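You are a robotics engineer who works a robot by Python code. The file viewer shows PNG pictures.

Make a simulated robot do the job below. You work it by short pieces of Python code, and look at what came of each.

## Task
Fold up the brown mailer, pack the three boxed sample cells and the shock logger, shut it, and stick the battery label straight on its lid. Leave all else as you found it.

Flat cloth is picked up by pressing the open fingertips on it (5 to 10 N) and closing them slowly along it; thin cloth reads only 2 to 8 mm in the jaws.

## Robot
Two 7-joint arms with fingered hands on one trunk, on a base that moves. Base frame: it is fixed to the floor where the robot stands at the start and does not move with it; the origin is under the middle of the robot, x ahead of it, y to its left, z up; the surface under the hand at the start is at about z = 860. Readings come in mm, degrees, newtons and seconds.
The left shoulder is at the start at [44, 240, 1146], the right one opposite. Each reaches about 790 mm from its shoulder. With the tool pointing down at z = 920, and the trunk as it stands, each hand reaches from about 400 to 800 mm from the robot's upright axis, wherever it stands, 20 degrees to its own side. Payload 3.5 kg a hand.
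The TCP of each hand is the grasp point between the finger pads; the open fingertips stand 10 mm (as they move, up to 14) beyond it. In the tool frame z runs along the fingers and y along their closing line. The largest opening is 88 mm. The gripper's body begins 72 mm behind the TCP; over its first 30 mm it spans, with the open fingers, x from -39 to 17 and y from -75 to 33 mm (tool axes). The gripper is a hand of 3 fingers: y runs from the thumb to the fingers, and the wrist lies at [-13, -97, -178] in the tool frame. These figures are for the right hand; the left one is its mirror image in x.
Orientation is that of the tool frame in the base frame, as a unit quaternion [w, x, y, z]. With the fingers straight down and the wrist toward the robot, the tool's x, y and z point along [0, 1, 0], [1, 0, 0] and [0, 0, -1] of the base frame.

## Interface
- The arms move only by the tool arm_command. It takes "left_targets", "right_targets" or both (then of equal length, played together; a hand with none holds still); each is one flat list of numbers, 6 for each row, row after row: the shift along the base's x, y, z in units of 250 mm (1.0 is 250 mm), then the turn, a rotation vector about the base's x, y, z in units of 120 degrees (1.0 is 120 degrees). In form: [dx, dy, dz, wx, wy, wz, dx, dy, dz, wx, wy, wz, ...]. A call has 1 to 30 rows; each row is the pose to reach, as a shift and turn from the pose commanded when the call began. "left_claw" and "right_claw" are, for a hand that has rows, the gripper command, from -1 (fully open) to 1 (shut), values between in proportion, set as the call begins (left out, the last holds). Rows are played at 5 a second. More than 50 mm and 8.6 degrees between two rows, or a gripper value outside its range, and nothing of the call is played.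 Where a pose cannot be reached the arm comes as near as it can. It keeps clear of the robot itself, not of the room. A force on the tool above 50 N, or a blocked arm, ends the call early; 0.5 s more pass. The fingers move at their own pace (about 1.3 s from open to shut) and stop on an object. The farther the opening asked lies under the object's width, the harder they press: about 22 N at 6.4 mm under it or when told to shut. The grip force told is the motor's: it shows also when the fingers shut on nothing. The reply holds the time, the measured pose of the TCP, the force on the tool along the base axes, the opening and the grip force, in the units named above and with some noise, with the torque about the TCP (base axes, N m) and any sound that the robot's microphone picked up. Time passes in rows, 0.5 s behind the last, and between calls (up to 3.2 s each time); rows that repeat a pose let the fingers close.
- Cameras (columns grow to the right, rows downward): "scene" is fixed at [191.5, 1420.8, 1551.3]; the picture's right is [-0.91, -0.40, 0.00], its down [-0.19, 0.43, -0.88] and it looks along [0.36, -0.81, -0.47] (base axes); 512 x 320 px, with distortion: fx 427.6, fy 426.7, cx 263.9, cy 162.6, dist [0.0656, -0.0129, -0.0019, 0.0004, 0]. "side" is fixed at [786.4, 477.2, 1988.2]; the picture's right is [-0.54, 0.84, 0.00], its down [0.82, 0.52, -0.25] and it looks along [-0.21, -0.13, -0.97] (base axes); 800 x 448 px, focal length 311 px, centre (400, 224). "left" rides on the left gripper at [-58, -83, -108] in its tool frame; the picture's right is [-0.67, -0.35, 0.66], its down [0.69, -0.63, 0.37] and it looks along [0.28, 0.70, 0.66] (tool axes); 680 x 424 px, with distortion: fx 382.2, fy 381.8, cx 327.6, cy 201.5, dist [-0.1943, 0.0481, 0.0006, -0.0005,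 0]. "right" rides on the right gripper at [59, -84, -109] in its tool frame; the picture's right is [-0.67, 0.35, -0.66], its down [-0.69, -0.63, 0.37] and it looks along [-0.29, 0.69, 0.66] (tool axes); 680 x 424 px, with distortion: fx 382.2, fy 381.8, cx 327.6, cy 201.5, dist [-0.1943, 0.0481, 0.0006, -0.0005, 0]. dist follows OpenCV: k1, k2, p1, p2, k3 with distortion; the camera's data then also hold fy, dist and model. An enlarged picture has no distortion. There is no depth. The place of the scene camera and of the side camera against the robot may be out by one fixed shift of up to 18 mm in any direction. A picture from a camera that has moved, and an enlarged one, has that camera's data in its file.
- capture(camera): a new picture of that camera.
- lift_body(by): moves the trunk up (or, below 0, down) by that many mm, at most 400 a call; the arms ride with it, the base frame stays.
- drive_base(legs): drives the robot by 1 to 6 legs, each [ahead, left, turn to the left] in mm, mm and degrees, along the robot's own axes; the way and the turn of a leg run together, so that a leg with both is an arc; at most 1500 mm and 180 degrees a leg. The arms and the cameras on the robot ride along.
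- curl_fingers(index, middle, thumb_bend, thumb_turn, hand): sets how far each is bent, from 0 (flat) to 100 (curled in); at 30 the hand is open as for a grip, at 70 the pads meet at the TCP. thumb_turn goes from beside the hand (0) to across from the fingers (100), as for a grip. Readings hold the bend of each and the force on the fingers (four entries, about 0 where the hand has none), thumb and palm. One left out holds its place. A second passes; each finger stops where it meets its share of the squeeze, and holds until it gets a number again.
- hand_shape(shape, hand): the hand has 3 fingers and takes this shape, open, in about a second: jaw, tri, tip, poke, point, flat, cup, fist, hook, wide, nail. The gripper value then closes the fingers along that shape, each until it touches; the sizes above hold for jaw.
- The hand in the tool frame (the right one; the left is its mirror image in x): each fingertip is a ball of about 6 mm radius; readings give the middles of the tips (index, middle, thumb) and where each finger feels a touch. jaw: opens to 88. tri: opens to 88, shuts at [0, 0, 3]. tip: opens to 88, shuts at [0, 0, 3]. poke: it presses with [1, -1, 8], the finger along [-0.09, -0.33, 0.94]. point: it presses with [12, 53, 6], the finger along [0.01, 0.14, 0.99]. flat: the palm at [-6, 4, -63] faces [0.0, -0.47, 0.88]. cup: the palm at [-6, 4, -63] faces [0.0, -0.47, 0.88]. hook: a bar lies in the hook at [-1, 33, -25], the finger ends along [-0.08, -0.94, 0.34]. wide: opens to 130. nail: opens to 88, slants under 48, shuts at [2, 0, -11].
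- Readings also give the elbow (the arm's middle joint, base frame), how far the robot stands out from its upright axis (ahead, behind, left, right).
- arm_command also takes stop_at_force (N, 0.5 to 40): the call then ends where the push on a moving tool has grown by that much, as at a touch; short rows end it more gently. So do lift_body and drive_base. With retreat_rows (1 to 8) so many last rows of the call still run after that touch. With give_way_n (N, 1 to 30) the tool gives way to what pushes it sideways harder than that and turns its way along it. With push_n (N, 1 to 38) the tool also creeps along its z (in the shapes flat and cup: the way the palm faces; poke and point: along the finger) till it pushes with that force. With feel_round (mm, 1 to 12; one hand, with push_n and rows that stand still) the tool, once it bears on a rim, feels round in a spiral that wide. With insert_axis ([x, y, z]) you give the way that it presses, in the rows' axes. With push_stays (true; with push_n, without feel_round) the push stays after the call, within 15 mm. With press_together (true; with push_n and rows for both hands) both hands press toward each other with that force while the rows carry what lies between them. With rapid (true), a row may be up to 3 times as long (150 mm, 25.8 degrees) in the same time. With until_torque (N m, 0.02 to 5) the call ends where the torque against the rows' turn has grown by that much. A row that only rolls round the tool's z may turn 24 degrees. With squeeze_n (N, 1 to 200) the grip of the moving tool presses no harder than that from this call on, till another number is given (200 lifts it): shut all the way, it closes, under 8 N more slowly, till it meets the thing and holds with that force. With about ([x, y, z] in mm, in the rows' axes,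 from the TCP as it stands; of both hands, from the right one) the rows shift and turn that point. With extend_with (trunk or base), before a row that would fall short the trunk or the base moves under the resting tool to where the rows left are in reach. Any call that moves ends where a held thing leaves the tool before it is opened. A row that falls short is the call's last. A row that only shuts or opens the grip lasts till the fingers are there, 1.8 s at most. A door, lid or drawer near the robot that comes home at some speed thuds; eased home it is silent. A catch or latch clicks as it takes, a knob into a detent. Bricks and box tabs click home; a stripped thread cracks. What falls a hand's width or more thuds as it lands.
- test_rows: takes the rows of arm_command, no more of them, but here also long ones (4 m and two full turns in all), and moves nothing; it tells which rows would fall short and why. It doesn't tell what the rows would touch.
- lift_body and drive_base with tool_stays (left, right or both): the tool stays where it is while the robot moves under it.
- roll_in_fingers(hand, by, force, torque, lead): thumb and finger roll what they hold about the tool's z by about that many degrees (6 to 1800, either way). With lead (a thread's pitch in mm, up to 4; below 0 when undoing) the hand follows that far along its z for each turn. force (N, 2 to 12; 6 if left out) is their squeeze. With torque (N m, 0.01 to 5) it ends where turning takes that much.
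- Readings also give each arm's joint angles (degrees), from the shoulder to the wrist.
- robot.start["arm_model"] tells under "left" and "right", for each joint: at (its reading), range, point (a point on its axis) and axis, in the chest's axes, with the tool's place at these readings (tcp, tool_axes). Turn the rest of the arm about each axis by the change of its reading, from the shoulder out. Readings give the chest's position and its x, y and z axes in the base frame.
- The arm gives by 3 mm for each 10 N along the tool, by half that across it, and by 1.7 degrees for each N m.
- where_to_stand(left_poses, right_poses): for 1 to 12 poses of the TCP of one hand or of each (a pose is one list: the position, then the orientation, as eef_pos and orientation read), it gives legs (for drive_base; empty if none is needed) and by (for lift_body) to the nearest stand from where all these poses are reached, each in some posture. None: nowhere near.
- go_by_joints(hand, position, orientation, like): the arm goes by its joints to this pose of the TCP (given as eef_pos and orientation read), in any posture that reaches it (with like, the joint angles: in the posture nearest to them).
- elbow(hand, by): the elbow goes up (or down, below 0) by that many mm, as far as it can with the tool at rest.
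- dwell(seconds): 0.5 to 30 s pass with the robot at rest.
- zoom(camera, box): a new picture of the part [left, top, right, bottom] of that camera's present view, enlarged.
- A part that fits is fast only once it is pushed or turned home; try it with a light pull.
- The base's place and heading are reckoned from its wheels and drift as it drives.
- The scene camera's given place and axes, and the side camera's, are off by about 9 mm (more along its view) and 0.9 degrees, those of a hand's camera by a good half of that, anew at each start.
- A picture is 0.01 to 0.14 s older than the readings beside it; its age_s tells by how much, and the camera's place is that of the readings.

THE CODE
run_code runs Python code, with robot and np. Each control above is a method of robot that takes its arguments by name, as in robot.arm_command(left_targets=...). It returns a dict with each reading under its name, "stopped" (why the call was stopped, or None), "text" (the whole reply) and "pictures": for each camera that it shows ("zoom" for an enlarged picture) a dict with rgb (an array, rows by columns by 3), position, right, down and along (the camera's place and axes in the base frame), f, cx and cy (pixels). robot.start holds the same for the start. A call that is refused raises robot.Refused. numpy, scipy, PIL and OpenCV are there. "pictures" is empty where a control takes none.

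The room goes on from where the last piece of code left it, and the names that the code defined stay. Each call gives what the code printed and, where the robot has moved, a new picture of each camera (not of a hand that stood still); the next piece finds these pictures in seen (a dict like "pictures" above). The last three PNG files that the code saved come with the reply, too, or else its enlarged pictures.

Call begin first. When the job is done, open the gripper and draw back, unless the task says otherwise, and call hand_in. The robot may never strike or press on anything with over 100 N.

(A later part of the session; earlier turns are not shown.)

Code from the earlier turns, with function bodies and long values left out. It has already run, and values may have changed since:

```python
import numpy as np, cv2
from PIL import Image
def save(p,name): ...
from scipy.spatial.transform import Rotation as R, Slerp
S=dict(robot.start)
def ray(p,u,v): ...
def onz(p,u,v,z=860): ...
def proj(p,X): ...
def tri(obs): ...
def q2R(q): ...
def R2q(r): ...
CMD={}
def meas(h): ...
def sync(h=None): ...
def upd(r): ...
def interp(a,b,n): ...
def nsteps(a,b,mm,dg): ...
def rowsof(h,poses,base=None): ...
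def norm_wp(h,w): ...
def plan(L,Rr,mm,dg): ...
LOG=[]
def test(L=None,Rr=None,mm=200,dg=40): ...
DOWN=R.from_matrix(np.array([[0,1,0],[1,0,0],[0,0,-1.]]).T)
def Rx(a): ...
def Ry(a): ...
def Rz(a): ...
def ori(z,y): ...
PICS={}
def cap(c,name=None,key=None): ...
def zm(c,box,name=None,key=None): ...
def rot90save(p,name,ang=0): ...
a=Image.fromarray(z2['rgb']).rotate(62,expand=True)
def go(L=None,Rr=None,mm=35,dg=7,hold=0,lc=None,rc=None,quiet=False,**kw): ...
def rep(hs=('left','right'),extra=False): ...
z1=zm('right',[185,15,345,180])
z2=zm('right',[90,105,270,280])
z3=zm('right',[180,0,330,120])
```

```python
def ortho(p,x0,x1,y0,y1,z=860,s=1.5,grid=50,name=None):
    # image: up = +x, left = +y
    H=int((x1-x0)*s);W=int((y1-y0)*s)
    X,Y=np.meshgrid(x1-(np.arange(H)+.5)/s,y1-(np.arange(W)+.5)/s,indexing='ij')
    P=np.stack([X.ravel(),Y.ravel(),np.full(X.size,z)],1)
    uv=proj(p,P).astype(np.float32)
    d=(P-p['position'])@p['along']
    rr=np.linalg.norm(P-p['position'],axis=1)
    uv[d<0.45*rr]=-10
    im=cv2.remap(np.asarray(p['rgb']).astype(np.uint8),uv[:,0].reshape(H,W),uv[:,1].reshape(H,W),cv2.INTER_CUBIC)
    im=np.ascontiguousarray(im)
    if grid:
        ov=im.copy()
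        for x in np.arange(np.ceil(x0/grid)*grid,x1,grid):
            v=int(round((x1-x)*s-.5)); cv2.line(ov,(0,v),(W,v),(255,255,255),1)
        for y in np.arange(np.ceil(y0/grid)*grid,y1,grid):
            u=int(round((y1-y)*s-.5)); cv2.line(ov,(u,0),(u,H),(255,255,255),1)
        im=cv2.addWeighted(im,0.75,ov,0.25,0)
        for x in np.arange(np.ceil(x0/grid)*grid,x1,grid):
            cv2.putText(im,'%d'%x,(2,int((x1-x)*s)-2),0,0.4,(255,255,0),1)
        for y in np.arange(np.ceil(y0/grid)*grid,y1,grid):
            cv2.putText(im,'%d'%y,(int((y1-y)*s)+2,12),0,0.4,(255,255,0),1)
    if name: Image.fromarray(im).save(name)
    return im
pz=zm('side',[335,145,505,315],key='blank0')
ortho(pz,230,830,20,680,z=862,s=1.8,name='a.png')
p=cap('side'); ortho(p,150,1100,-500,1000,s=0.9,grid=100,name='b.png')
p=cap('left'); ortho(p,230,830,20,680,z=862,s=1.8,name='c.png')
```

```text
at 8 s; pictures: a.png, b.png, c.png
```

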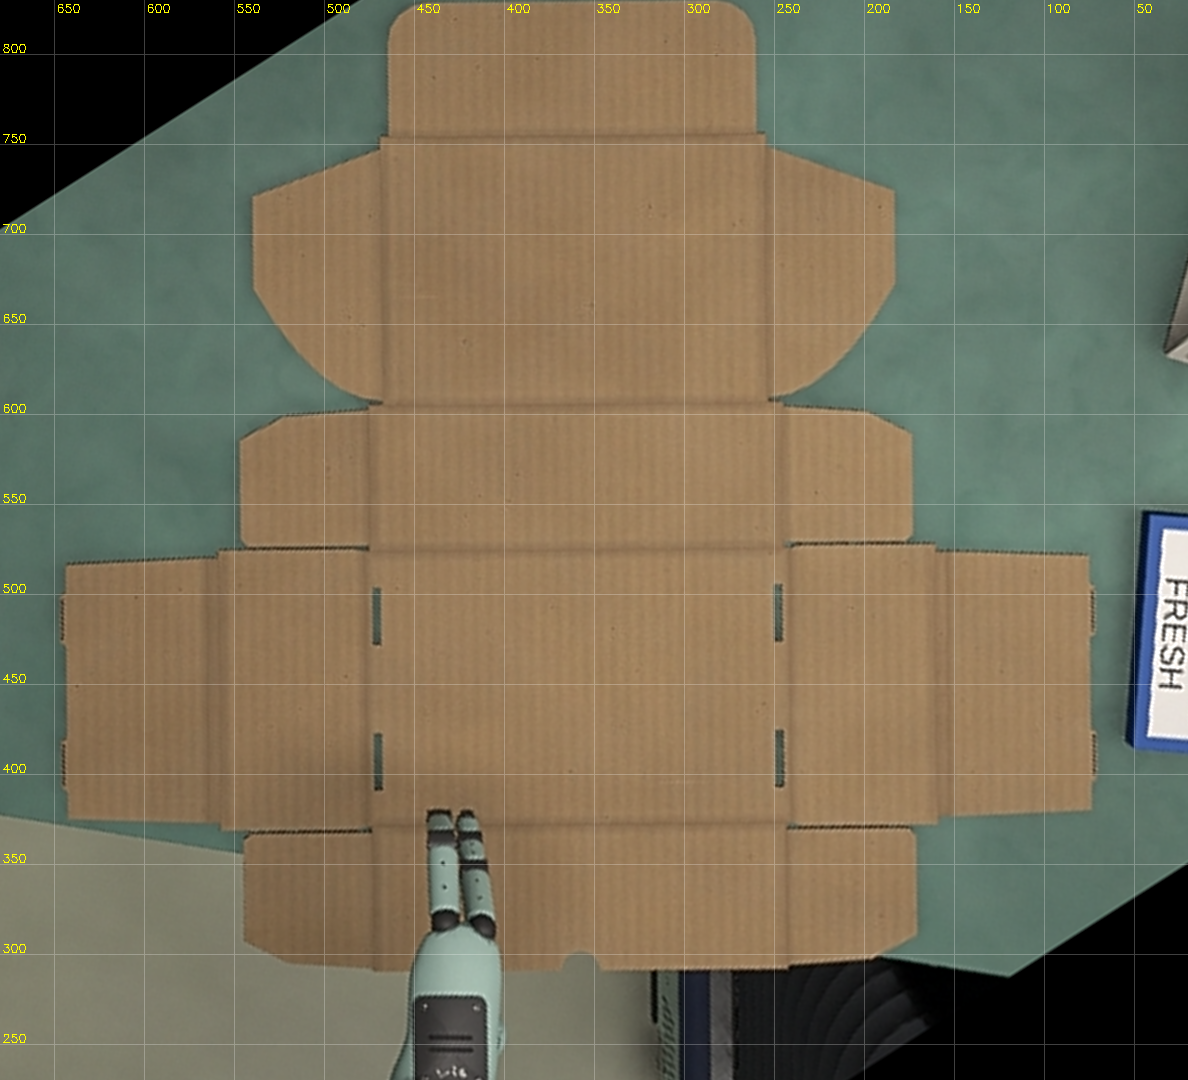

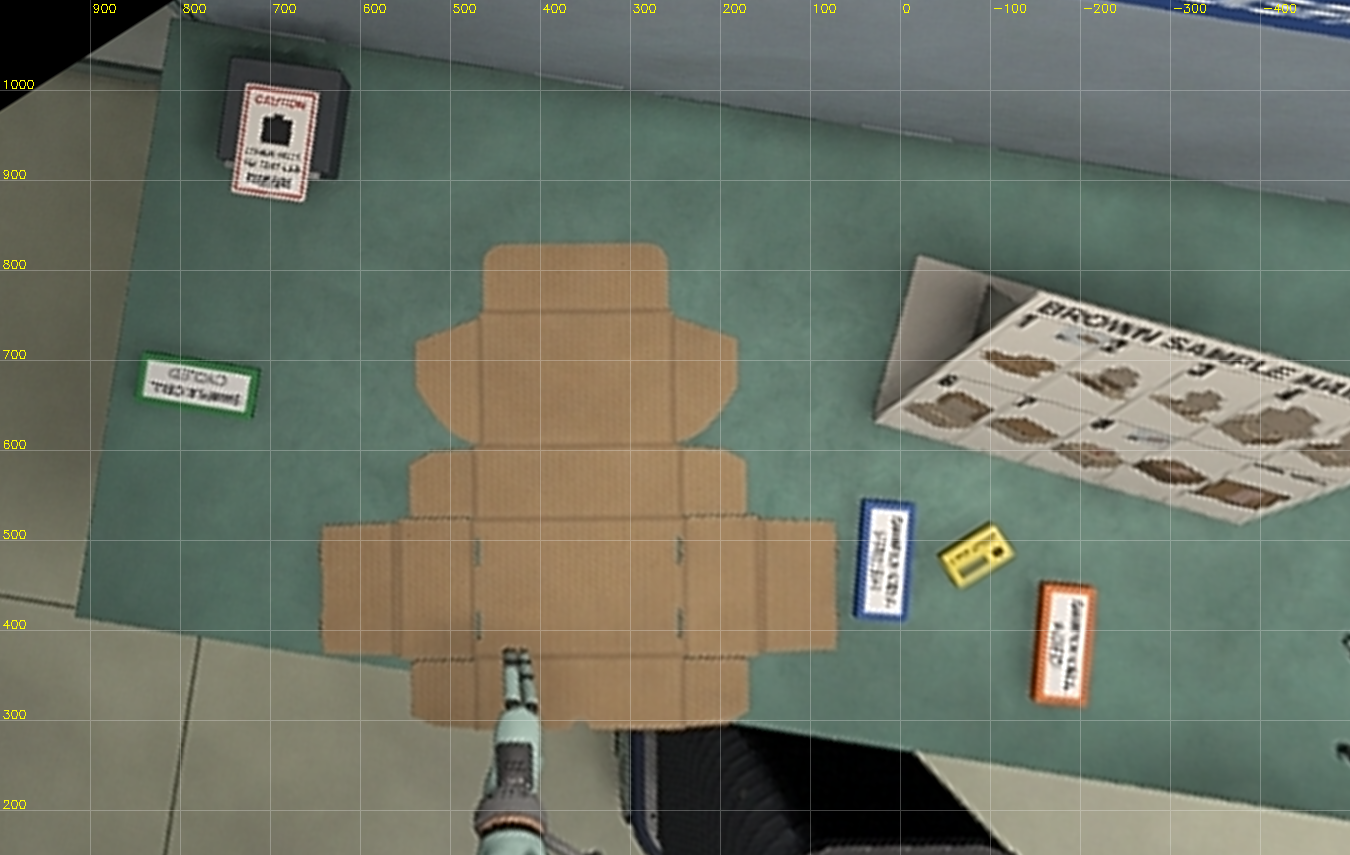

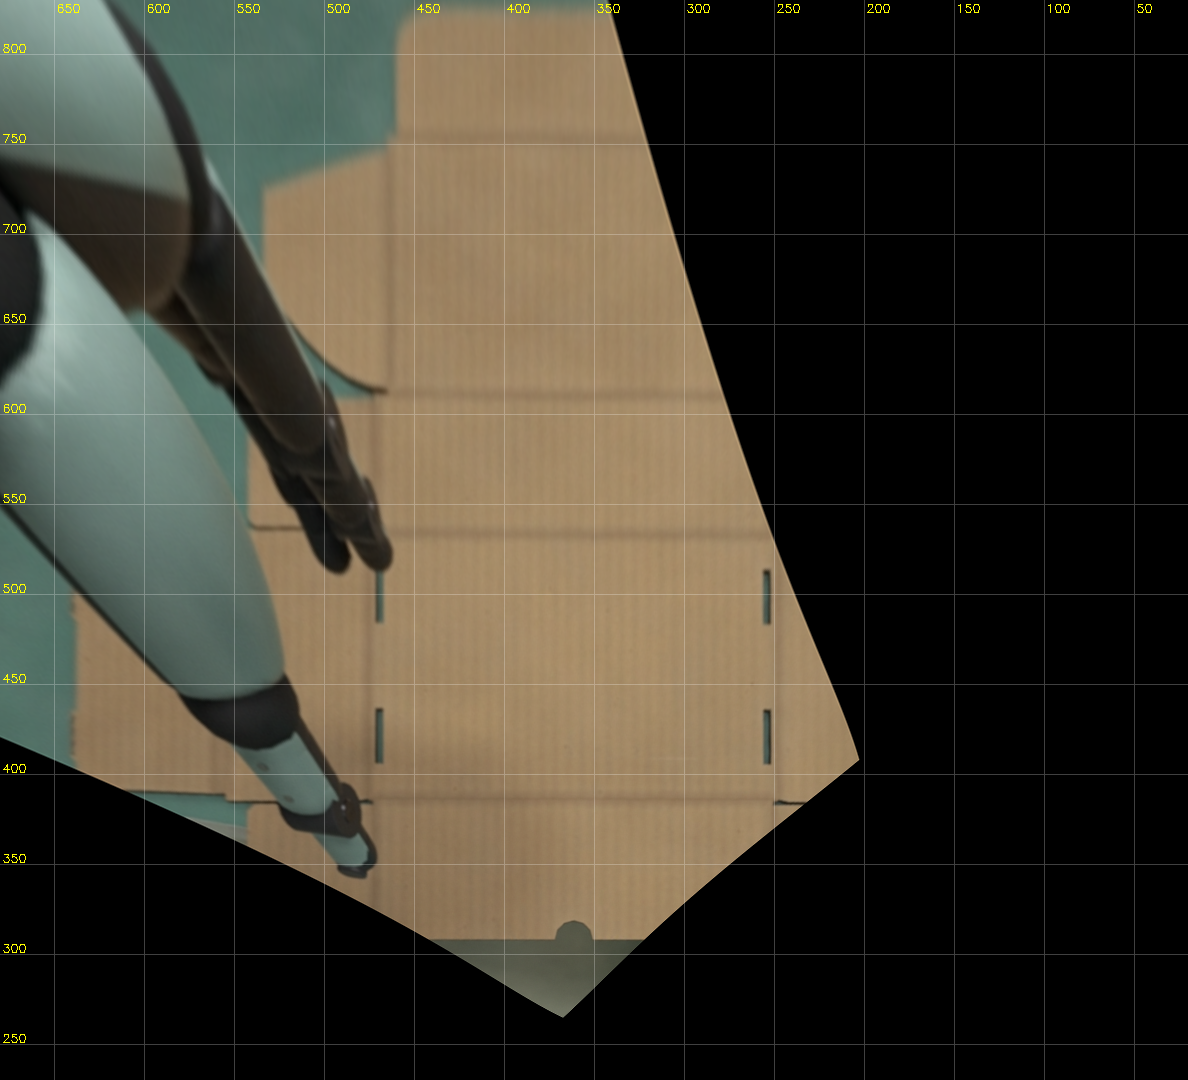

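```python
import time
sync()
go(L=([430,400,1060],DOWN),Rr=([440,-290,1080],DOWN))
r=upd(robot.drive_base(legs=[[-110,360,0]])); sync(); rep(extra=True); print(r['text'])
```

```text
L [ 428.3  400.7 1059.8] z [-0. -0. -1.] y [ 1. -0. -0.] F [0.5, 0.0, -0.7] op 87.6 g 0.1 err [-1.7  0.7 -0.2] 0.1
R [ 440.4 -292.5 1078.8] z [-0.  0. -1.] y [1. 0. 0.] F [-1.1, 0.1, -0.6] op 87.6 g 0.0 err [ 0.4 -2.5 -1.2] 0.2
t 9.7 stopped None
L [ 318.6  770.9 1060. ] z [-0. -0. -1.] y [ 1.  0. -0.] F [-0.1, -0.5, -0.2] op 87.6 g 0.0 err [0. 0. 0.] 0.0
   ff [0.0, 0.0, 0.1, 0.1, 0.0, 0.0] bend [30.0, 30.0, 30.0, 97.0] tips [[-5.4, 48.4, 2.2], [9.1, 50.0, 2.7], [0.4, -49.9, 0.7]] J [-13.4, 99.2, 33.7, 119.9, 106.0, -76.2, 56.1] elb [-38.8, 903.3, 1201.1]
R [ 332.1   78.1 1080.6] z [ 0.  0. -1.] y [1. 0. 0.] F [-0.2, -0.5, -0.2] op 87.6 g 0.0 err [0. 0. 0.] 0.0
   ff [0.0, 0.0, 0.0, 0.1, 0.0, 0.0] bend [30.0, 30.0, 30.0, 97.0] tips [[4.8, 49.0, 2.4], [-8.7, 49.9, 3.1], [-0.1, -50.2, 1.2]] J [44.4, 67.1, -0.4, 129.4, 115.4, -133.1, 96.8] elb [108.2, -123.1, 1082.3]
t 12.5 stopped None
time: 12.5
left_eef_pos: [318.6, 770.9, 1060.0]
left_orientation: [0.0, 0.706, 0.709, -0.001]
left_contact_force: [-0.1, -0.5, -0.2]
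left_torque: [-0.04, -0.04, -0.05]
left_opening: 87.6
left_gripper_force: 0.0
left_shape: jaw
left_bend: [30.0, 30.0, 30.0, 97.0]
left_finger forces: [0.0, 0.0, 0.1, 0.1, 0.0, 0.0]
left_fingertips: [[-5.4, 48.4, 2.2], [9.1, 50.0, 2.7], [0.4, -49.9, 0.7]]
left_joint angles: [-13.4, 99.2, 33.7, 119.9, 106.0, -76.2, 56.1]
left_elbow: [-38.8, 903.3, 1201.1]
right_eef_pos: [332.1, 78.1, 1080.6]
right_orientation: [0.0, 0.706, 0.709, 0.003]
right_contact_force: [-0.2, -0.5, -0.2]
right_torque: [-0.02, 0.01, -0.01]
right_opening: 87.6
right_gripper_force: 0.0
right_shape: jaw
right_bend: [30.0, 30.0, 30.0, 97.0]
right_finger forces: [0.0, 0.0, 0.0, 0.1, 0.0, 0.0]
right_fingertips: [[4.8, 49.0, 2.4], [-8.7, 49.9, 3.1], [-0.1, -50.2, 1.2]]
right_joint angles: [44.4, 67.1, -0.4, 129.4, 115.4, -133.1, 96.8]
right_elbow: [108.2, -123.1, 1082.3]
trunk travel left (down, up): [-226.0, 228.0]
robot x, y, heading: [-108.3, 366.7, 0.1]
stands out: [504.0, 230.0, 608.0, 569.0]
chest position: [-94.1, 368.6, 1149.5]
chest axes: [[0.9901, 0.0031, -0.1402], [-0.0034, 1.0, -0.0015], [0.1402, 0.002, 0.9901]]
at 13 s; pictures: scene, right, left, side
```

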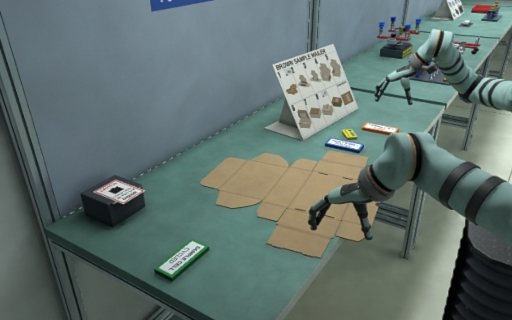

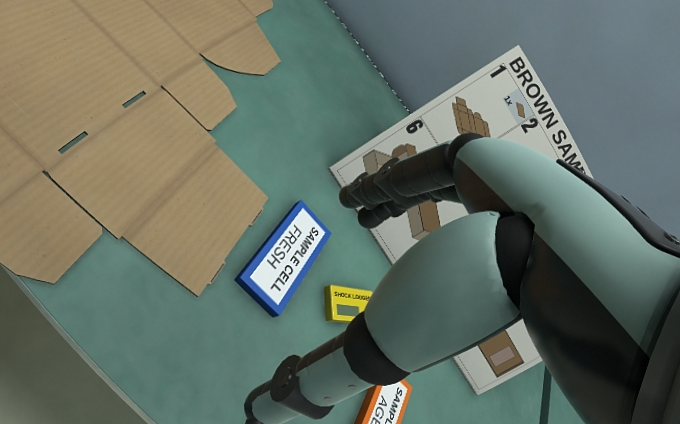

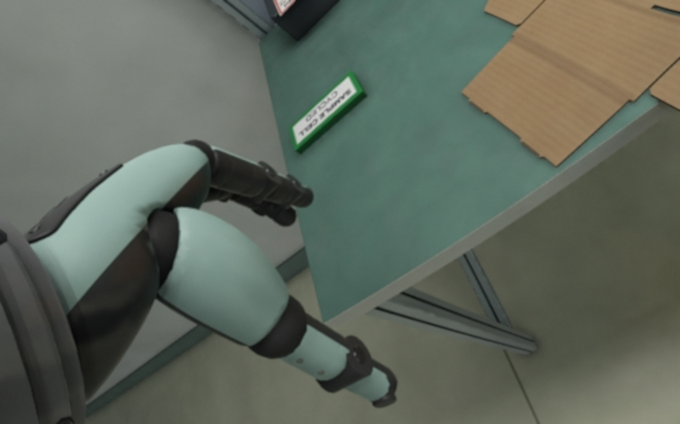

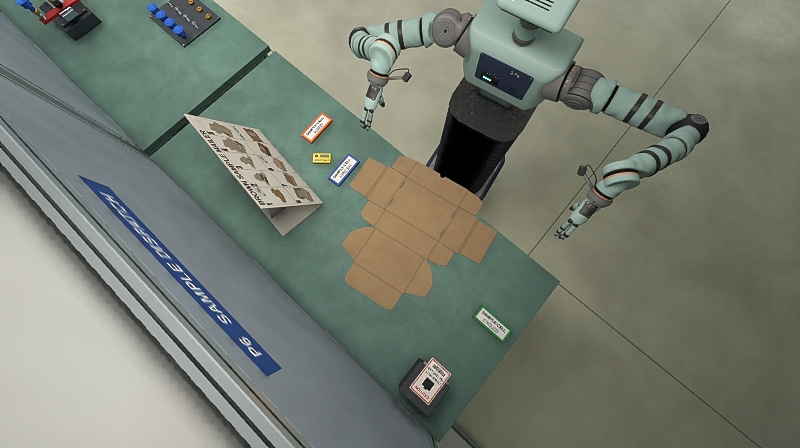

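```python
VIEWS=[]
def snap(c):
    p=cap(c); r=upd(robot.dwell(seconds=0.5)) if False else None
    d=dict(p); d['cam']=c
    if c in('left','right'): d['tcp']=meas(c)
    return d
def settle(t=0.5): upd(robot.dwell(seconds=t))
side_t=zm('side',[335,145,505,315],key='blank1')
scene_t=zm('scene',[190,140,400,270],key='blank1s')
poses=[(([400,560,1060],DOWN),([400,160,1060],DOWN)),
       (([470,540,1010],Rz(-30)*DOWN),([470,190,1010],Rz(30)*DOWN)),
       (([500,620,1030],Rz(-70)*Ry(-15)*DOWN),([500,110,1030],Rz(70)*Ry(-15)*DOWN)),
       (([560,560,1100],Rz(-30)*Ry(10)*DOWN),([560,170,1100],Rz(30)*Ry(10)*DOWN)),
       (([400,500,980],Rz(-10)*Ry(-25)*DOWN),([400,230,980],Rz(10)*Ry(-25)*DOWN))]
ims=[]
for L,Rr in poses:
    r=go(L=L,Rr=Rr); settle(1.0)
    a=snap('left');b=snap('right'); VIEWS+=[a,b]
    ims.append(np.hstack([a['rgb'],b['rgb']]))
Image.fromarray(np.vstack(ims)).resize((1020,1590)).save('a.png')
```

```text
L [ 401.7  559.2 1061.9] z [-0. -0. -1.] y [ 1.  0. -0.] F [-0.2, 0.0, 0.3] op 87.8 g 0.1 err [ 1.7 -0.8  1.9] 0.3
R [ 402.1  158.  1059.5] z [-0.  0. -1.] y [1. 0. 0.] F [-1.2, -0.1, 0.2] op 87.6 g 0.0 err [ 2.1 -2.  -0.5] 0.2
t 15.0 stopped None
EXTRA {'left hand out of reach, approached as far as the arm can': 'row 3 (row 3: joint 1, 2 at its end (1 is at the shoulder); short by 13.0 mm and 4.0 degrees)'}
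L [ 432.6  548.7 1036.8] z [ 0. -0. -1.] y [ 0.97 -0.24  0.  ] F [-0.5, 0.6, 0.7] op 87.8 g 0.0 err [0. 0. 0.] 0.0
R [ 442.2  177.5 1026.2] z [-0.  0. -1.] y [0.95 0.31 0.  ] F [-0.2, -0.1, -0.6] op 87.6 g 0.0 err [0. 0. 0.] 0.0
t 17.2 stopped None
EXTRA {'left hand out of reach, approached as far as the arm can': 'row 6 (row 6: joint 1, 2, 5 at its end (1 is at the shoulder); short by 3.0 mm and 1.0 degrees)'}
L [ 473.8  595.4 1033.8] z [ 0.09 -0.15 -0.98] y [ 0.64 -0.75  0.17] F [0.3, -0.6, -0.6] op 87.8 g 0.0 err [0. 0. 0.] 0.0
R [ 483.7  130.7 1031.5] z [ 0.09  0.15 -0.98] y [0.6  0.78 0.18] F [-0.3, 0.1, 0.0] op 87.6 g 0.1 err [0. 0. 0.] 0.0
t 19.9 stopped None
EXTRA {'left hand out of reach, approached as far as the arm can': 'row 1 (row 1: joint 1, 2, 5 at its end (1 is at the shoulder); short by 19.0 mm and 5.0 degrees)'}
L [ 474.   594.2 1035.9] z [ 0.09 -0.14 -0.99] y [ 0.65 -0.74  0.16] F [0.4, 0.0, 0.0] op 87.8 g 0.0 err [0. 0. 0.] 0.0
R [ 499.7  138.9 1047.5] z [ 0.05  0.1  -0.99] y [0.67 0.74 0.11] F [0.7, -0.9, -0.3] op 87.6 g 0.2 err [0. 0. 0.] 0.0
t 22.2 stopped None
EXTRA {'left hand out of reach, approached as far as the arm can': 'row 3 (row 3: joint 2 at its end (1 is at the shoulder); short by 6.0 mm and 2.0 degrees)'}
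L [ 448.5  557.  1013.6] z [ 0.22 -0.14 -0.97] y [ 0.8  -0.55  0.26] F [0.4, 0.4, -0.5] op 87.8 g 0.2 err [0. 0. 0.] 0.0
R [ 455.6  178.5 1015.4] z [ 0.21  0.12 -0.97] y [0.82 0.52 0.24] F [0.5, 0.0, -0.1] op 87.6 g 0.0 err [0. 0. 0.] 0.0
t 25.1 stopped None
at 26 s; pictures: scene, right, left, side, a.png
```

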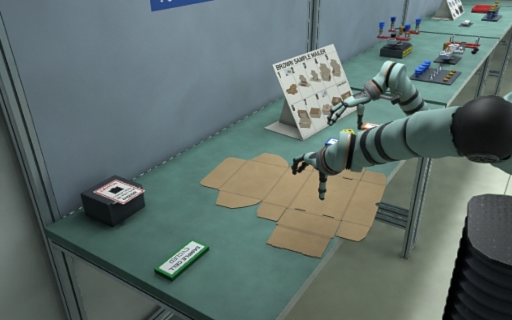

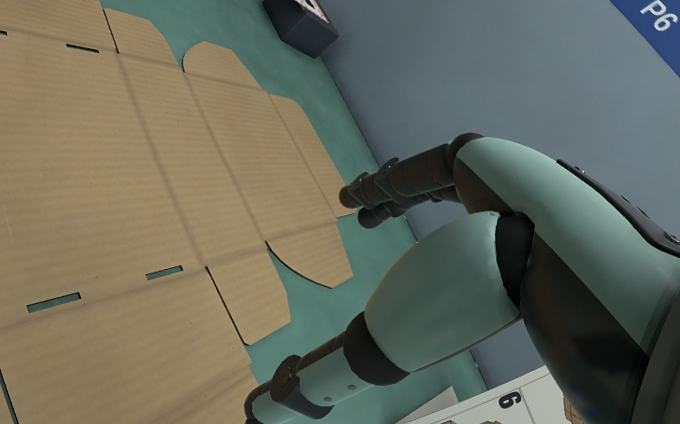

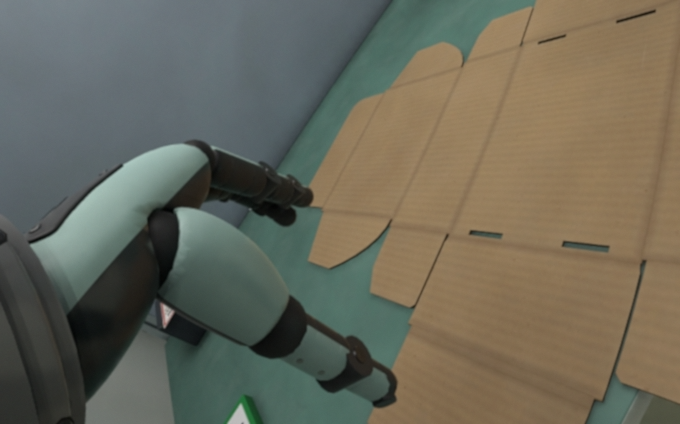

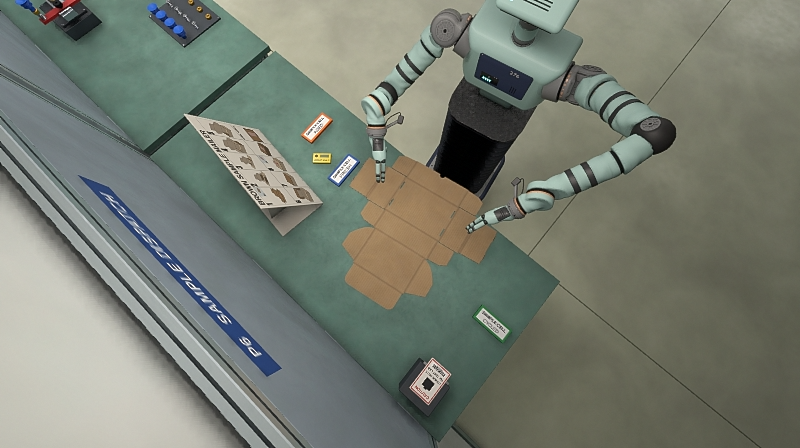

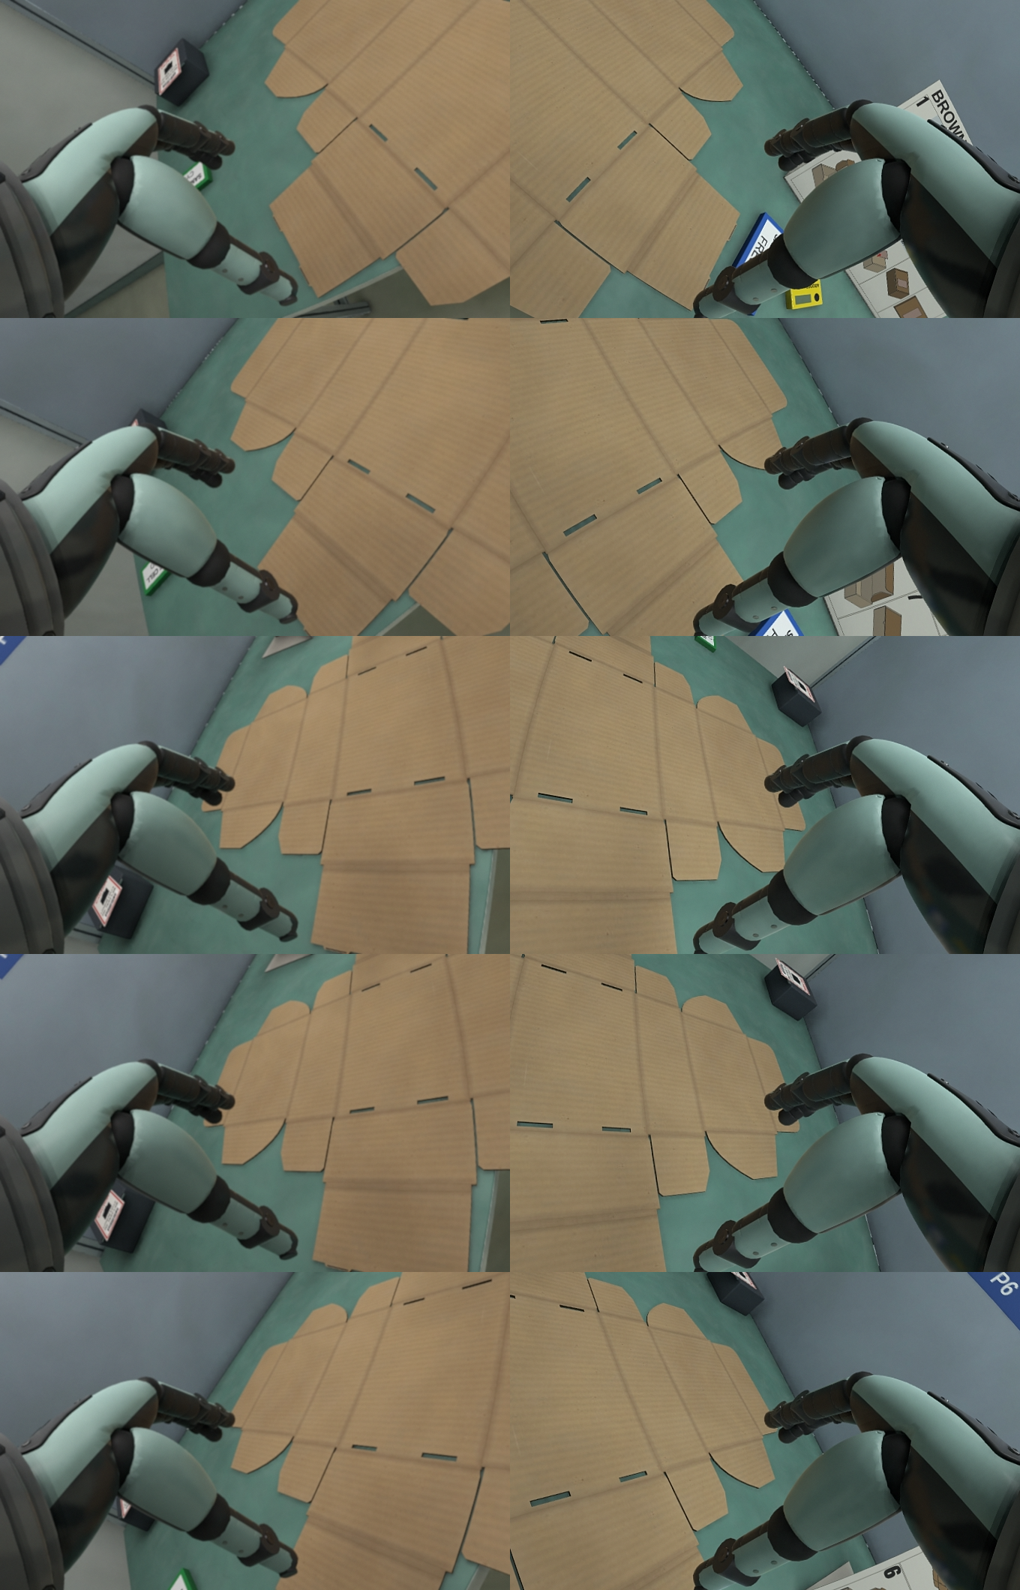

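```python
from scipy.optimize import least_squares
AM=robot.start['arm_model']
def rodr(a,t):
    K=np.array([[0,-a[2],a[1]],[a[2],0,-a[0]],[-a[1],a[0],0]]); return np.eye(3)+np.sin(t)*K+(1-np.cos(t))*K@K
AMn={h:dict(at=np.array(m['at']),rg=np.array(m['range']),pt=np.array(m['point']),ax=np.array(m['axis'])/np.linalg.norm(m['axis'],axis=1)[:,None],tcp=np.array(m['tcp']),T=R.from_matrix(np.array(m['tool_axes']).T).as_matrix()) for h,m in AM.items()}
def chest(): return np.array(S['chest position'],float),np.array(S['chest axes'],float).T
def fk(h,q,ch=None,full=False):
    m=AMn[h]; c,C=ch or chest(); Rm=C.copy(); t=c.copy(); pts=[];axs=[]
    for i in range(7):
        pts.append(Rm@m['pt'][i]+t); axs.append(Rm@m['ax'][i])
        Q=rodr(m['ax'][i],np.radians(q[i]-m['at'][i]))
        t=t+Rm@(m['pt'][i]-Q@m['pt'][i]); Rm=Rm@Q
    p=Rm@m['tcp']+t; T=Rm@m['T']
    return (p,T,np.array(pts),np.array(axs)) if full else (p,T)
for h in('left','right'):
    p,T,pts,_=fk(h,S[h+'_joint angles'],full=True); print(h,p.round(1),S[h+'_eef_pos'],np.degrees((R.from_matrix(T)*meas(h)[1].inv()).magnitude()),pts[3].round(),S[h+'_elbow'],S[h+'_joint angles'])
    print((T.T@(pts-p).T).T.round()[4:])
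def ik(h,p,o,q0,ch=None,it=60,center=0.0):
    m=AMn[h]; lo,hi=m['rg'][:,0],m['rg'][:,1]; q=np.clip(np.array(q0,float),lo,hi); O=o.as_matrix(); ch=ch or chest()
    for k in range(it):
        pp,T,pts,axs=fk(h,q,ch,True)
        e=np.r_[p-pp,200*R.from_matrix(O@T.T).as_rotvec()]
        J=np.vstack([np.cross(axs,pp-pts).T,200*axs.T])
        free=np.ones(7,bool)
        for _ in range(2):
            Jf=J*free; Ji=Jf.T@np.linalg.inv(Jf@Jf.T+25*np.eye(6)); dq=np.degrees(Ji@e)
            if center and k<it-6:
                g=-(1/np.maximum(hi-q,2)**2-1/np.maximum(q-lo,2)**2)*center*3000
                dq+=np.clip((np.eye(7)-Ji@Jf)@(g*free),-3,3)
            bad=((q>=hi)&(dq>0))|((q<=lo)&(dq<0))
            if not bad.any(): break
            free&=~bad
        s=np.abs(dq).max()
        if s>15: dq*=15/s
        q=np.clip(q+dq,lo,hi)
        if s<0.02: break
    pp,T,pts,axs=fk(h,q,ch,True)
    err=np.linalg.norm(np.r_[p-pp,200*R.from_matrix(O@T.T).as_rotvec()])
    return q,err,float(np.minimum(q-lo,hi-q).min()),pts
rng=np.random.default_rng(0)
def iks(h,p,o,n=14,ch=None):
    m=AMn[h]; out=[]
    for i in range(n):
        q0=S[h+'_joint angles'] if i==0 else m['rg'][:,0]+(0.15+0.7*rng.random(7))*(m['rg'][:,1]-m['rg'][:,0])
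        q,e,mg,pts=ik(h,np.array(p,float),o,q0,ch,center=1)
        if e<2 and not any(np.abs(q-x[0]).max()<25 for x in out): out.append((q,mg,pts[3]))
    return sorted(out,key=lambda x:-x[1])
for h,p,o in (('left',[450,420,900],DOWN),('left',[450,420,900],Rz(-30)*Ry(-25)*DOWN),('left',[450,520,900],Rz(-80)*Ry(-25)*DOWN),('left',[320,420,860],Ry(-90)*DOWN),('left',[450,620,875],Rz(-90)*Ry(-50)*DOWN)):
    print(h,p)
    for q,mg,e in iks(h,p,o): print('   ',q.round(),round(mg),e.round())
r=upd(robot.elbow(hand='left',by=-200)); sync(); rep(extra=True)
```

```text
left [ 447.1  558.1 1014.8] [448.5, 556.9, 1013.8] 0.16435646114648278 [ 126.  782. 1300.] [120.1, 779.8, 1302.2] [-51.6, 146.5, 48.0, 103.1, 91.9, -8.5, 34.2]
[[  26. -230. -319.]
 [  13.  -97. -178.]
 [  13.  -64. -134.]]
right [ 453.8  178.6 1016.7] [455.8, 178.5, 1015.3] 0.13625351355133272 [165.  11. 957.] [163.3, 9.7, 959.1] [45.1, 29.8, 0.5, 110.0, 79.9, -109.1, 34.4]
[[ -10. -253.  -62.]
 [ -13.  -97. -178.]
 [ -13.  -64. -134.]]
left [450, 420, 900]
    [ 103.   40. -103.   98.   75.  -69.  115.] 44 [ 258.  671. 1208.]
    [  49.    9.  -24.   96.   46. -120.   78.] 32 [174. 606. 934.]
    [ 108.   39. -110.   98. -139.   64.  -98.] 25 [ 257.  657. 1229.]
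left [450, 420, 900]
    [ 35.  21. -25. 108.  39. -69.  34.] 36 [118. 685. 902.]
    [ 61.  49. -65. 109.  30. -53.  78.] 35 [ 193.  771. 1045.]
    [ 115.   40. -134.  109.  156.   50.  -48.] 8 [ 248.  662. 1256.]
left [450, 520, 900]
    [ 64.  58. -62.  77. -54.  57.  85.] 67 [ 180.  803. 1080.]
    [ 48.  44. -27.  76. -93.  78.  92.] 67 [162. 773. 997.]
    [ 44.  33. -11.  76. 121. -92. -36.] 43 [158. 737. 961.]
    [  99.   56. -124.   77. -140.  -53. -107.] 23 [ 222.  760. 1198.]
left [320, 420, 860]
    [ 12.  15. -55.  88.  31.  85. -84.] 38 [-13. 659. 847.]
    [ 18.  19. -63.  89. -87. -95. 145.] 27 [ 19. 675. 856.]
left [450, 620, 875]
    [  62.   28.   38.   14.  130. -147.  -50.] 12 [ 216.  712. 1023.]
    [ 67.  37. -89.  10. -35. 132.  14.] 8 [ 219.  712. 1030.]
L [ 448.2  557.  1013.7] z [ 0.22 -0.14 -0.97] y [ 0.8  -0.55  0.26] F [-0.4, -0.4, -0.5] op 87.8 g 0.1 err [0. 0. 0.] 0.0
   ff [0.1, 0.1, 0.1, 0.0, 0.1, 0.0] bend [30.0, 30.0, 30.0, 97.0] tips [[-5.4, 48.4, 2.2], [9.1, 50.0, 2.7], [0.4, -49.9, 0.7]] J [-62.6, 142.4, 62.9, 102.8, 89.3, -17.5, 35.0] elb [123.1, 805.6, 1274.4]
R [ 455.6  179.  1015.3] z [ 0.21  0.12 -0.97] y [0.82 0.52 0.24] F [-0.4, -0.1, 0.2] op 87.6 g 0.0 err [0. 0. 0.] 0.0
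   ff [0.1, 0.1, 0.0, 0.1, 0.0, 0.1] bend [30.0, 30.0, 30.0, 97.0] tips [[4.8, 49.0, 2.4], [-8.7, 49.9, 3.1], [-0.1, -50.2, 1.2]] J [45.1, 29.7, 0.5, 109.9, 79.9, -109.1, 34.3] elb [163.3, 9.7, 959.1]
t 26.9 stopped None
at 27 s; pictures: scene, side
```

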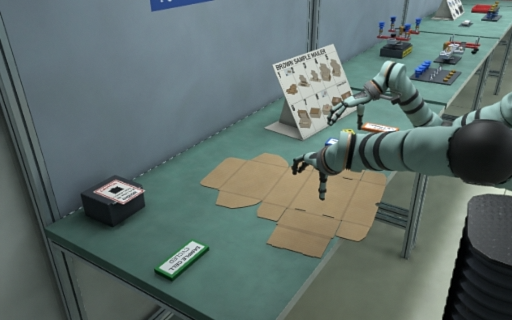

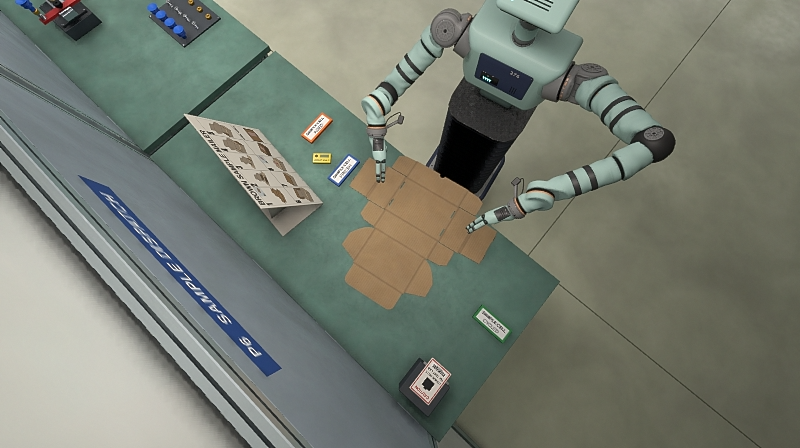

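```python
def gj(h,p,o,like=None):
    kw=dict(hand=h,position=[float(x) for x in p],orientation=R2q(o))
    if like is not None: kw['like']=[float(x) for x in like]
    r=upd(robot.go_by_joints(**kw)); sync(h); return r
r=upd(robot.lift_body(by=100)); sync(); rep(extra=True); print(S['chest position'],S['chest axes'])
o=Rz(-30)*Ry(-15)*DOWN
q,e,mg,_=ik('left',np.array([440,560,1110.]),o,S['right_joint angles']);print(q,e,mg)
r=gj('left',[440,560,1110],o,q); rep(extra=True)
```

```text
L [ 442.6  557.8 1132.4] z [ 0.24 -0.14 -0.96] y [ 0.79 -0.54  0.28] F [-0.1, -0.2, -0.3] op 87.8 g 0.0 err [0. 0. 0.] 0.0
   ff [0.0, 0.0, 0.0, 0.0, 0.0, 0.0] bend [30.0, 30.0, 30.0, 97.0] tips [[-5.4, 48.4, 2.2], [9.1, 50.0, 2.7], [0.4, -49.9, 0.7]] J [-66.3, 146.5, 61.6, 97.4, 101.3, -15.1, 22.8] elb [102.5, 787.9, 1385.3]
R [ 454.4  176.7 1115.5] z [ 0.21  0.12 -0.97] y [0.82 0.52 0.24] F [0.7, 0.5, -0.1] op 87.6 g 0.1 err [0. 0. 0.] 0.0
   ff [0.0, 0.0, 0.0, 0.1, 0.0, 0.1] bend [30.0, 30.0, 30.0, 97.0] tips [[4.8, 49.0, 2.4], [-8.7, 49.9, 3.1], [-0.1, -50.2, 1.2]] J [49.2, 52.6, -26.2, 103.0, 81.9, -76.9, 34.6] elb [136.8, -72.4, 1157.0]
t 28.7 stopped None
[-121.4, 366.4, 1249.7] [[0.9988, 0.0033, -0.0491], [-0.0033, 1.0, 0.0], [0.0491, 0.0002, 0.9988]]
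[ 46.06631397  53.56191422 -25.25556364 106.66577652  79.32027581
 -75.58984137  37.54720189] 4.2232216777423704e-07 37.334223482646394
L [ 440.   559.3 1110.6] z [ 0.23 -0.13 -0.97] y [ 0.84 -0.48  0.26] F [-0.8, -0.1, -0.6] op 87.8 g 0.0 err [0. 0. 0.] 0.0
   ff [0.1, 0.0, 0.1, 0.0, 0.1, 0.0] bend [30.0, 30.0, 30.0, 97.0] tips [[-5.4, 48.4, 2.2], [9.1, 50.0, 2.7], [0.4, -49.9, 0.7]] J [46.7, 55.3, -27.2, 107.5, 79.1, -73.8, 38.5] elb [121.6, 819.9, 1157.2]
R [ 453.5  178.5 1116.2] z [ 0.21  0.12 -0.97] y [0.82 0.52 0.24] F [0.2, 0.2, 0.7] op 87.6 g 0.1 err [-0.9  1.8  0.7] 0.1
   ff [0.1, 0.0, 0.0, 0.0, 0.0, 0.0] bend [30.0, 30.0, 30.0, 97.0] tips [[4.8, 49.0, 2.4], [-8.7, 49.9, 3.1], [-0.1, -50.2, 1.2]] J [49.0, 52.7, -26.2, 103.1, 81.8, -76.7, 34.6] elb [135.4, -70.6, 1156.6]
t 32.6 stopped None
at 33 s; pictures: scene, right, left, side
```

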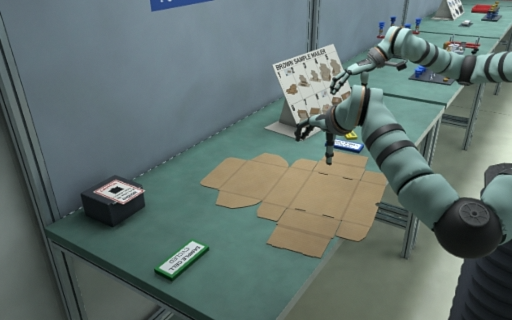

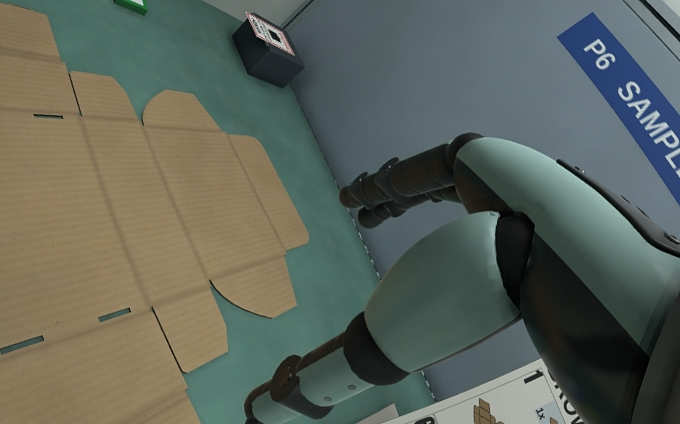

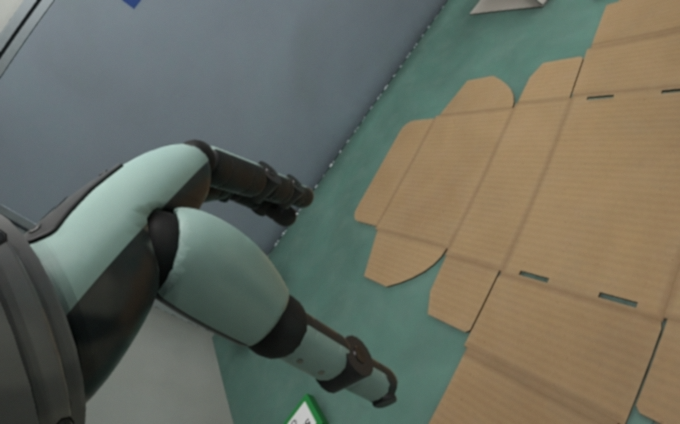

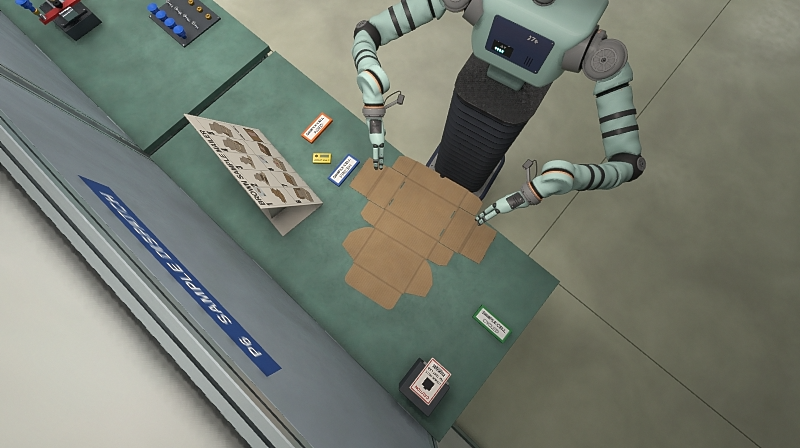

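```python
settle(); VIEWS+=[snap('left'),snap('right')]
def tips(h):
    p,o=meas(h); return p+o.apply(np.array(S[h+'_fingertips']))
go(L=([520,520,1040],Rz(-20)*Ry(12)*DOWN),Rr=([520,200,1040],Rz(20)*Ry(12)*DOWN)); settle(1); VIEWS+=[snap('left'),snap('right')]
go(L=([400,470,960],Rz(5)*DOWN),Rr=([400,250,960],Rz(-5)*DOWN)); settle(1); VIEWS+=[snap('left'),snap('right')]
go(L=([560,600,885],Rz(-15)*DOWN),Rr=([460,300,885],Rz(15)*DOWN),lc=1,rc=1,hold=3); settle(1); VIEWS+=[snap('left'),snap('right')]
for h in ('left','right'):
    p=CMD[h][0].copy(); p[2]=855
    r=go(**{('L' if h=='left' else 'Rr'):(p,None)},mm=1.5,stop_at_force=2); 
    settle(0.5); rep([h],True); print(tips(h).round(1))
```

```text
L [ 522.5  522.8 1038.1] z [-0.2   0.07 -0.98] y [ 0.92 -0.33 -0.21] F [-0.5, -0.4, 0.3] op 87.8 g 0.1 err [ 2.5  2.8 -1.9] 0.1
R [ 521.2  201.6 1040.7] z [-0.2  -0.07 -0.98] y [ 0.92  0.33 -0.21] F [0.3, -0.3, -0.1] op 87.6 g 0.0 err [1.2 1.6 0.7] 0.3
t 35.1 stopped None
L [400.4 469.6 961.7] z [-0. -0. -1.] y [ 1.    0.09 -0.  ] F [0.4, 0.1, -0.1] op 87.8 g 0.0 err [ 0.4 -0.4  1.7] 0.2
R [399.5 252.4 958.9] z [ 0.  0. -1.] y [ 1.   -0.09  0.  ] F [0.6, -0.2, 0.3] op 87.6 g 0.0 err [-0.5  2.4 -1.1] 0.4
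t 37.5 stopped None
EXTRA {'left_mean force': [0.37, 0.15, -0.05], 'right_mean force': [0.04, 0.0, -0.2]}
L [560.6 601.6 887.8] z [-0.  0. -1.] y [ 0.97 -0.26 -0.  ] F [-0.3, 0.1, 0.3] op 2.6 g 0.1 err [0.6 1.6 2.8] 0.3
R [459.7 301.7 885.1] z [ 0. -0. -1.] y [0.97 0.26 0.  ] F [0.1, -1.0, -0.4] op 2.7 g 0.1 err [-0.3  1.7  0.1] 0.3
t 41.6 stopped None
EXTRA {'stopped in row 13 (left hand)': "the force on the tool changed by as much as was asked; the commanded pose now lies on the row's line, as far along as the tool got"}
L [558.9 601.  869.6] z [-0.  0. -1.] y [ 0.97 -0.26 -0.  ] F [-0.8, -0.8, 1.5] op 0.2 g 21.8 err [0. 0. 0.] 0.0
t 45.7 stopped stopped in row 13 (left hand): the force on the tool changed by as much as was asked; the commanded pose now lies on the row's line, as far along as the tool got
L [558.8 601.8 870.3] z [-0.  0. -1.] y [ 0.97 -0.26 -0.  ] F [-0.9, -0.9, -0.2] op 0.2 g 21.8 err [-0.1  0.8  0.7] 0.0
   ff [0.1, 0.0, 0.1, 0.0, 0.1, 0.0] bend [73.0, 71.0, 70.0, 100.0] tips [[-5.1, -3.1, 0.8], [8.2, 1.9, 2.8], [2.0, 1.9, -0.4]] J [59.6, 29.2, -50.6, 37.7, 75.4, -46.1, 12.1] elb [193.9, 682.9, 1127.0]
t 46.2 stopped None
[[554.5 597.7 869.5]
 [562.7 609.2 867.5]
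 [561.2 603.2 870.7]]
EXTRA {'stopped in row 11 (right hand)': "the force on the tool changed by as much as was asked; the commanded pose now lies on the row's line, as far along as the tool got"}
R [462.1 303.1 872.4] z [ 0. -0. -1.] y [0.97 0.26 0.  ] F [0.0, -0.4, -0.3] op 0.1 g 22.3 err [0. 0. 0.] 0.0
t 49.0 stopped stopped in row 11 (right hand): the force on the tool changed by as much as was asked; the commanded pose now lies on the row's line, as far along as the tool got
R [462.1 303.  872.4] z [ 0. -0. -1.] y [0.97 0.26 0.  ] F [-0.1, 0.1, 0.2] op 0.1 g 22.0 err [ 0.  -0.1  0. ] 0.0
   ff [0.0, 0.0, 0.1, 0.0, 0.0, 0.1] bend [72.0, 72.0, 74.0, 100.0] tips [[4.3, -0.9, 1.7], [-11.2, 0.5, 1.9], [-2.0, 0.1, -0.3]] J [53.2, 26.9, -58.5, 75.5, 48.7, -66.6, 64.9] elb [176.9, 52.2, 1091.3]
t 49.5 stopped None
[[460.1 306.9 870.7]
 [465.5 292.3 870.5]
 [462.7 301.1 872.7]]
at 49 s; pictures: scene, right, left, side
```

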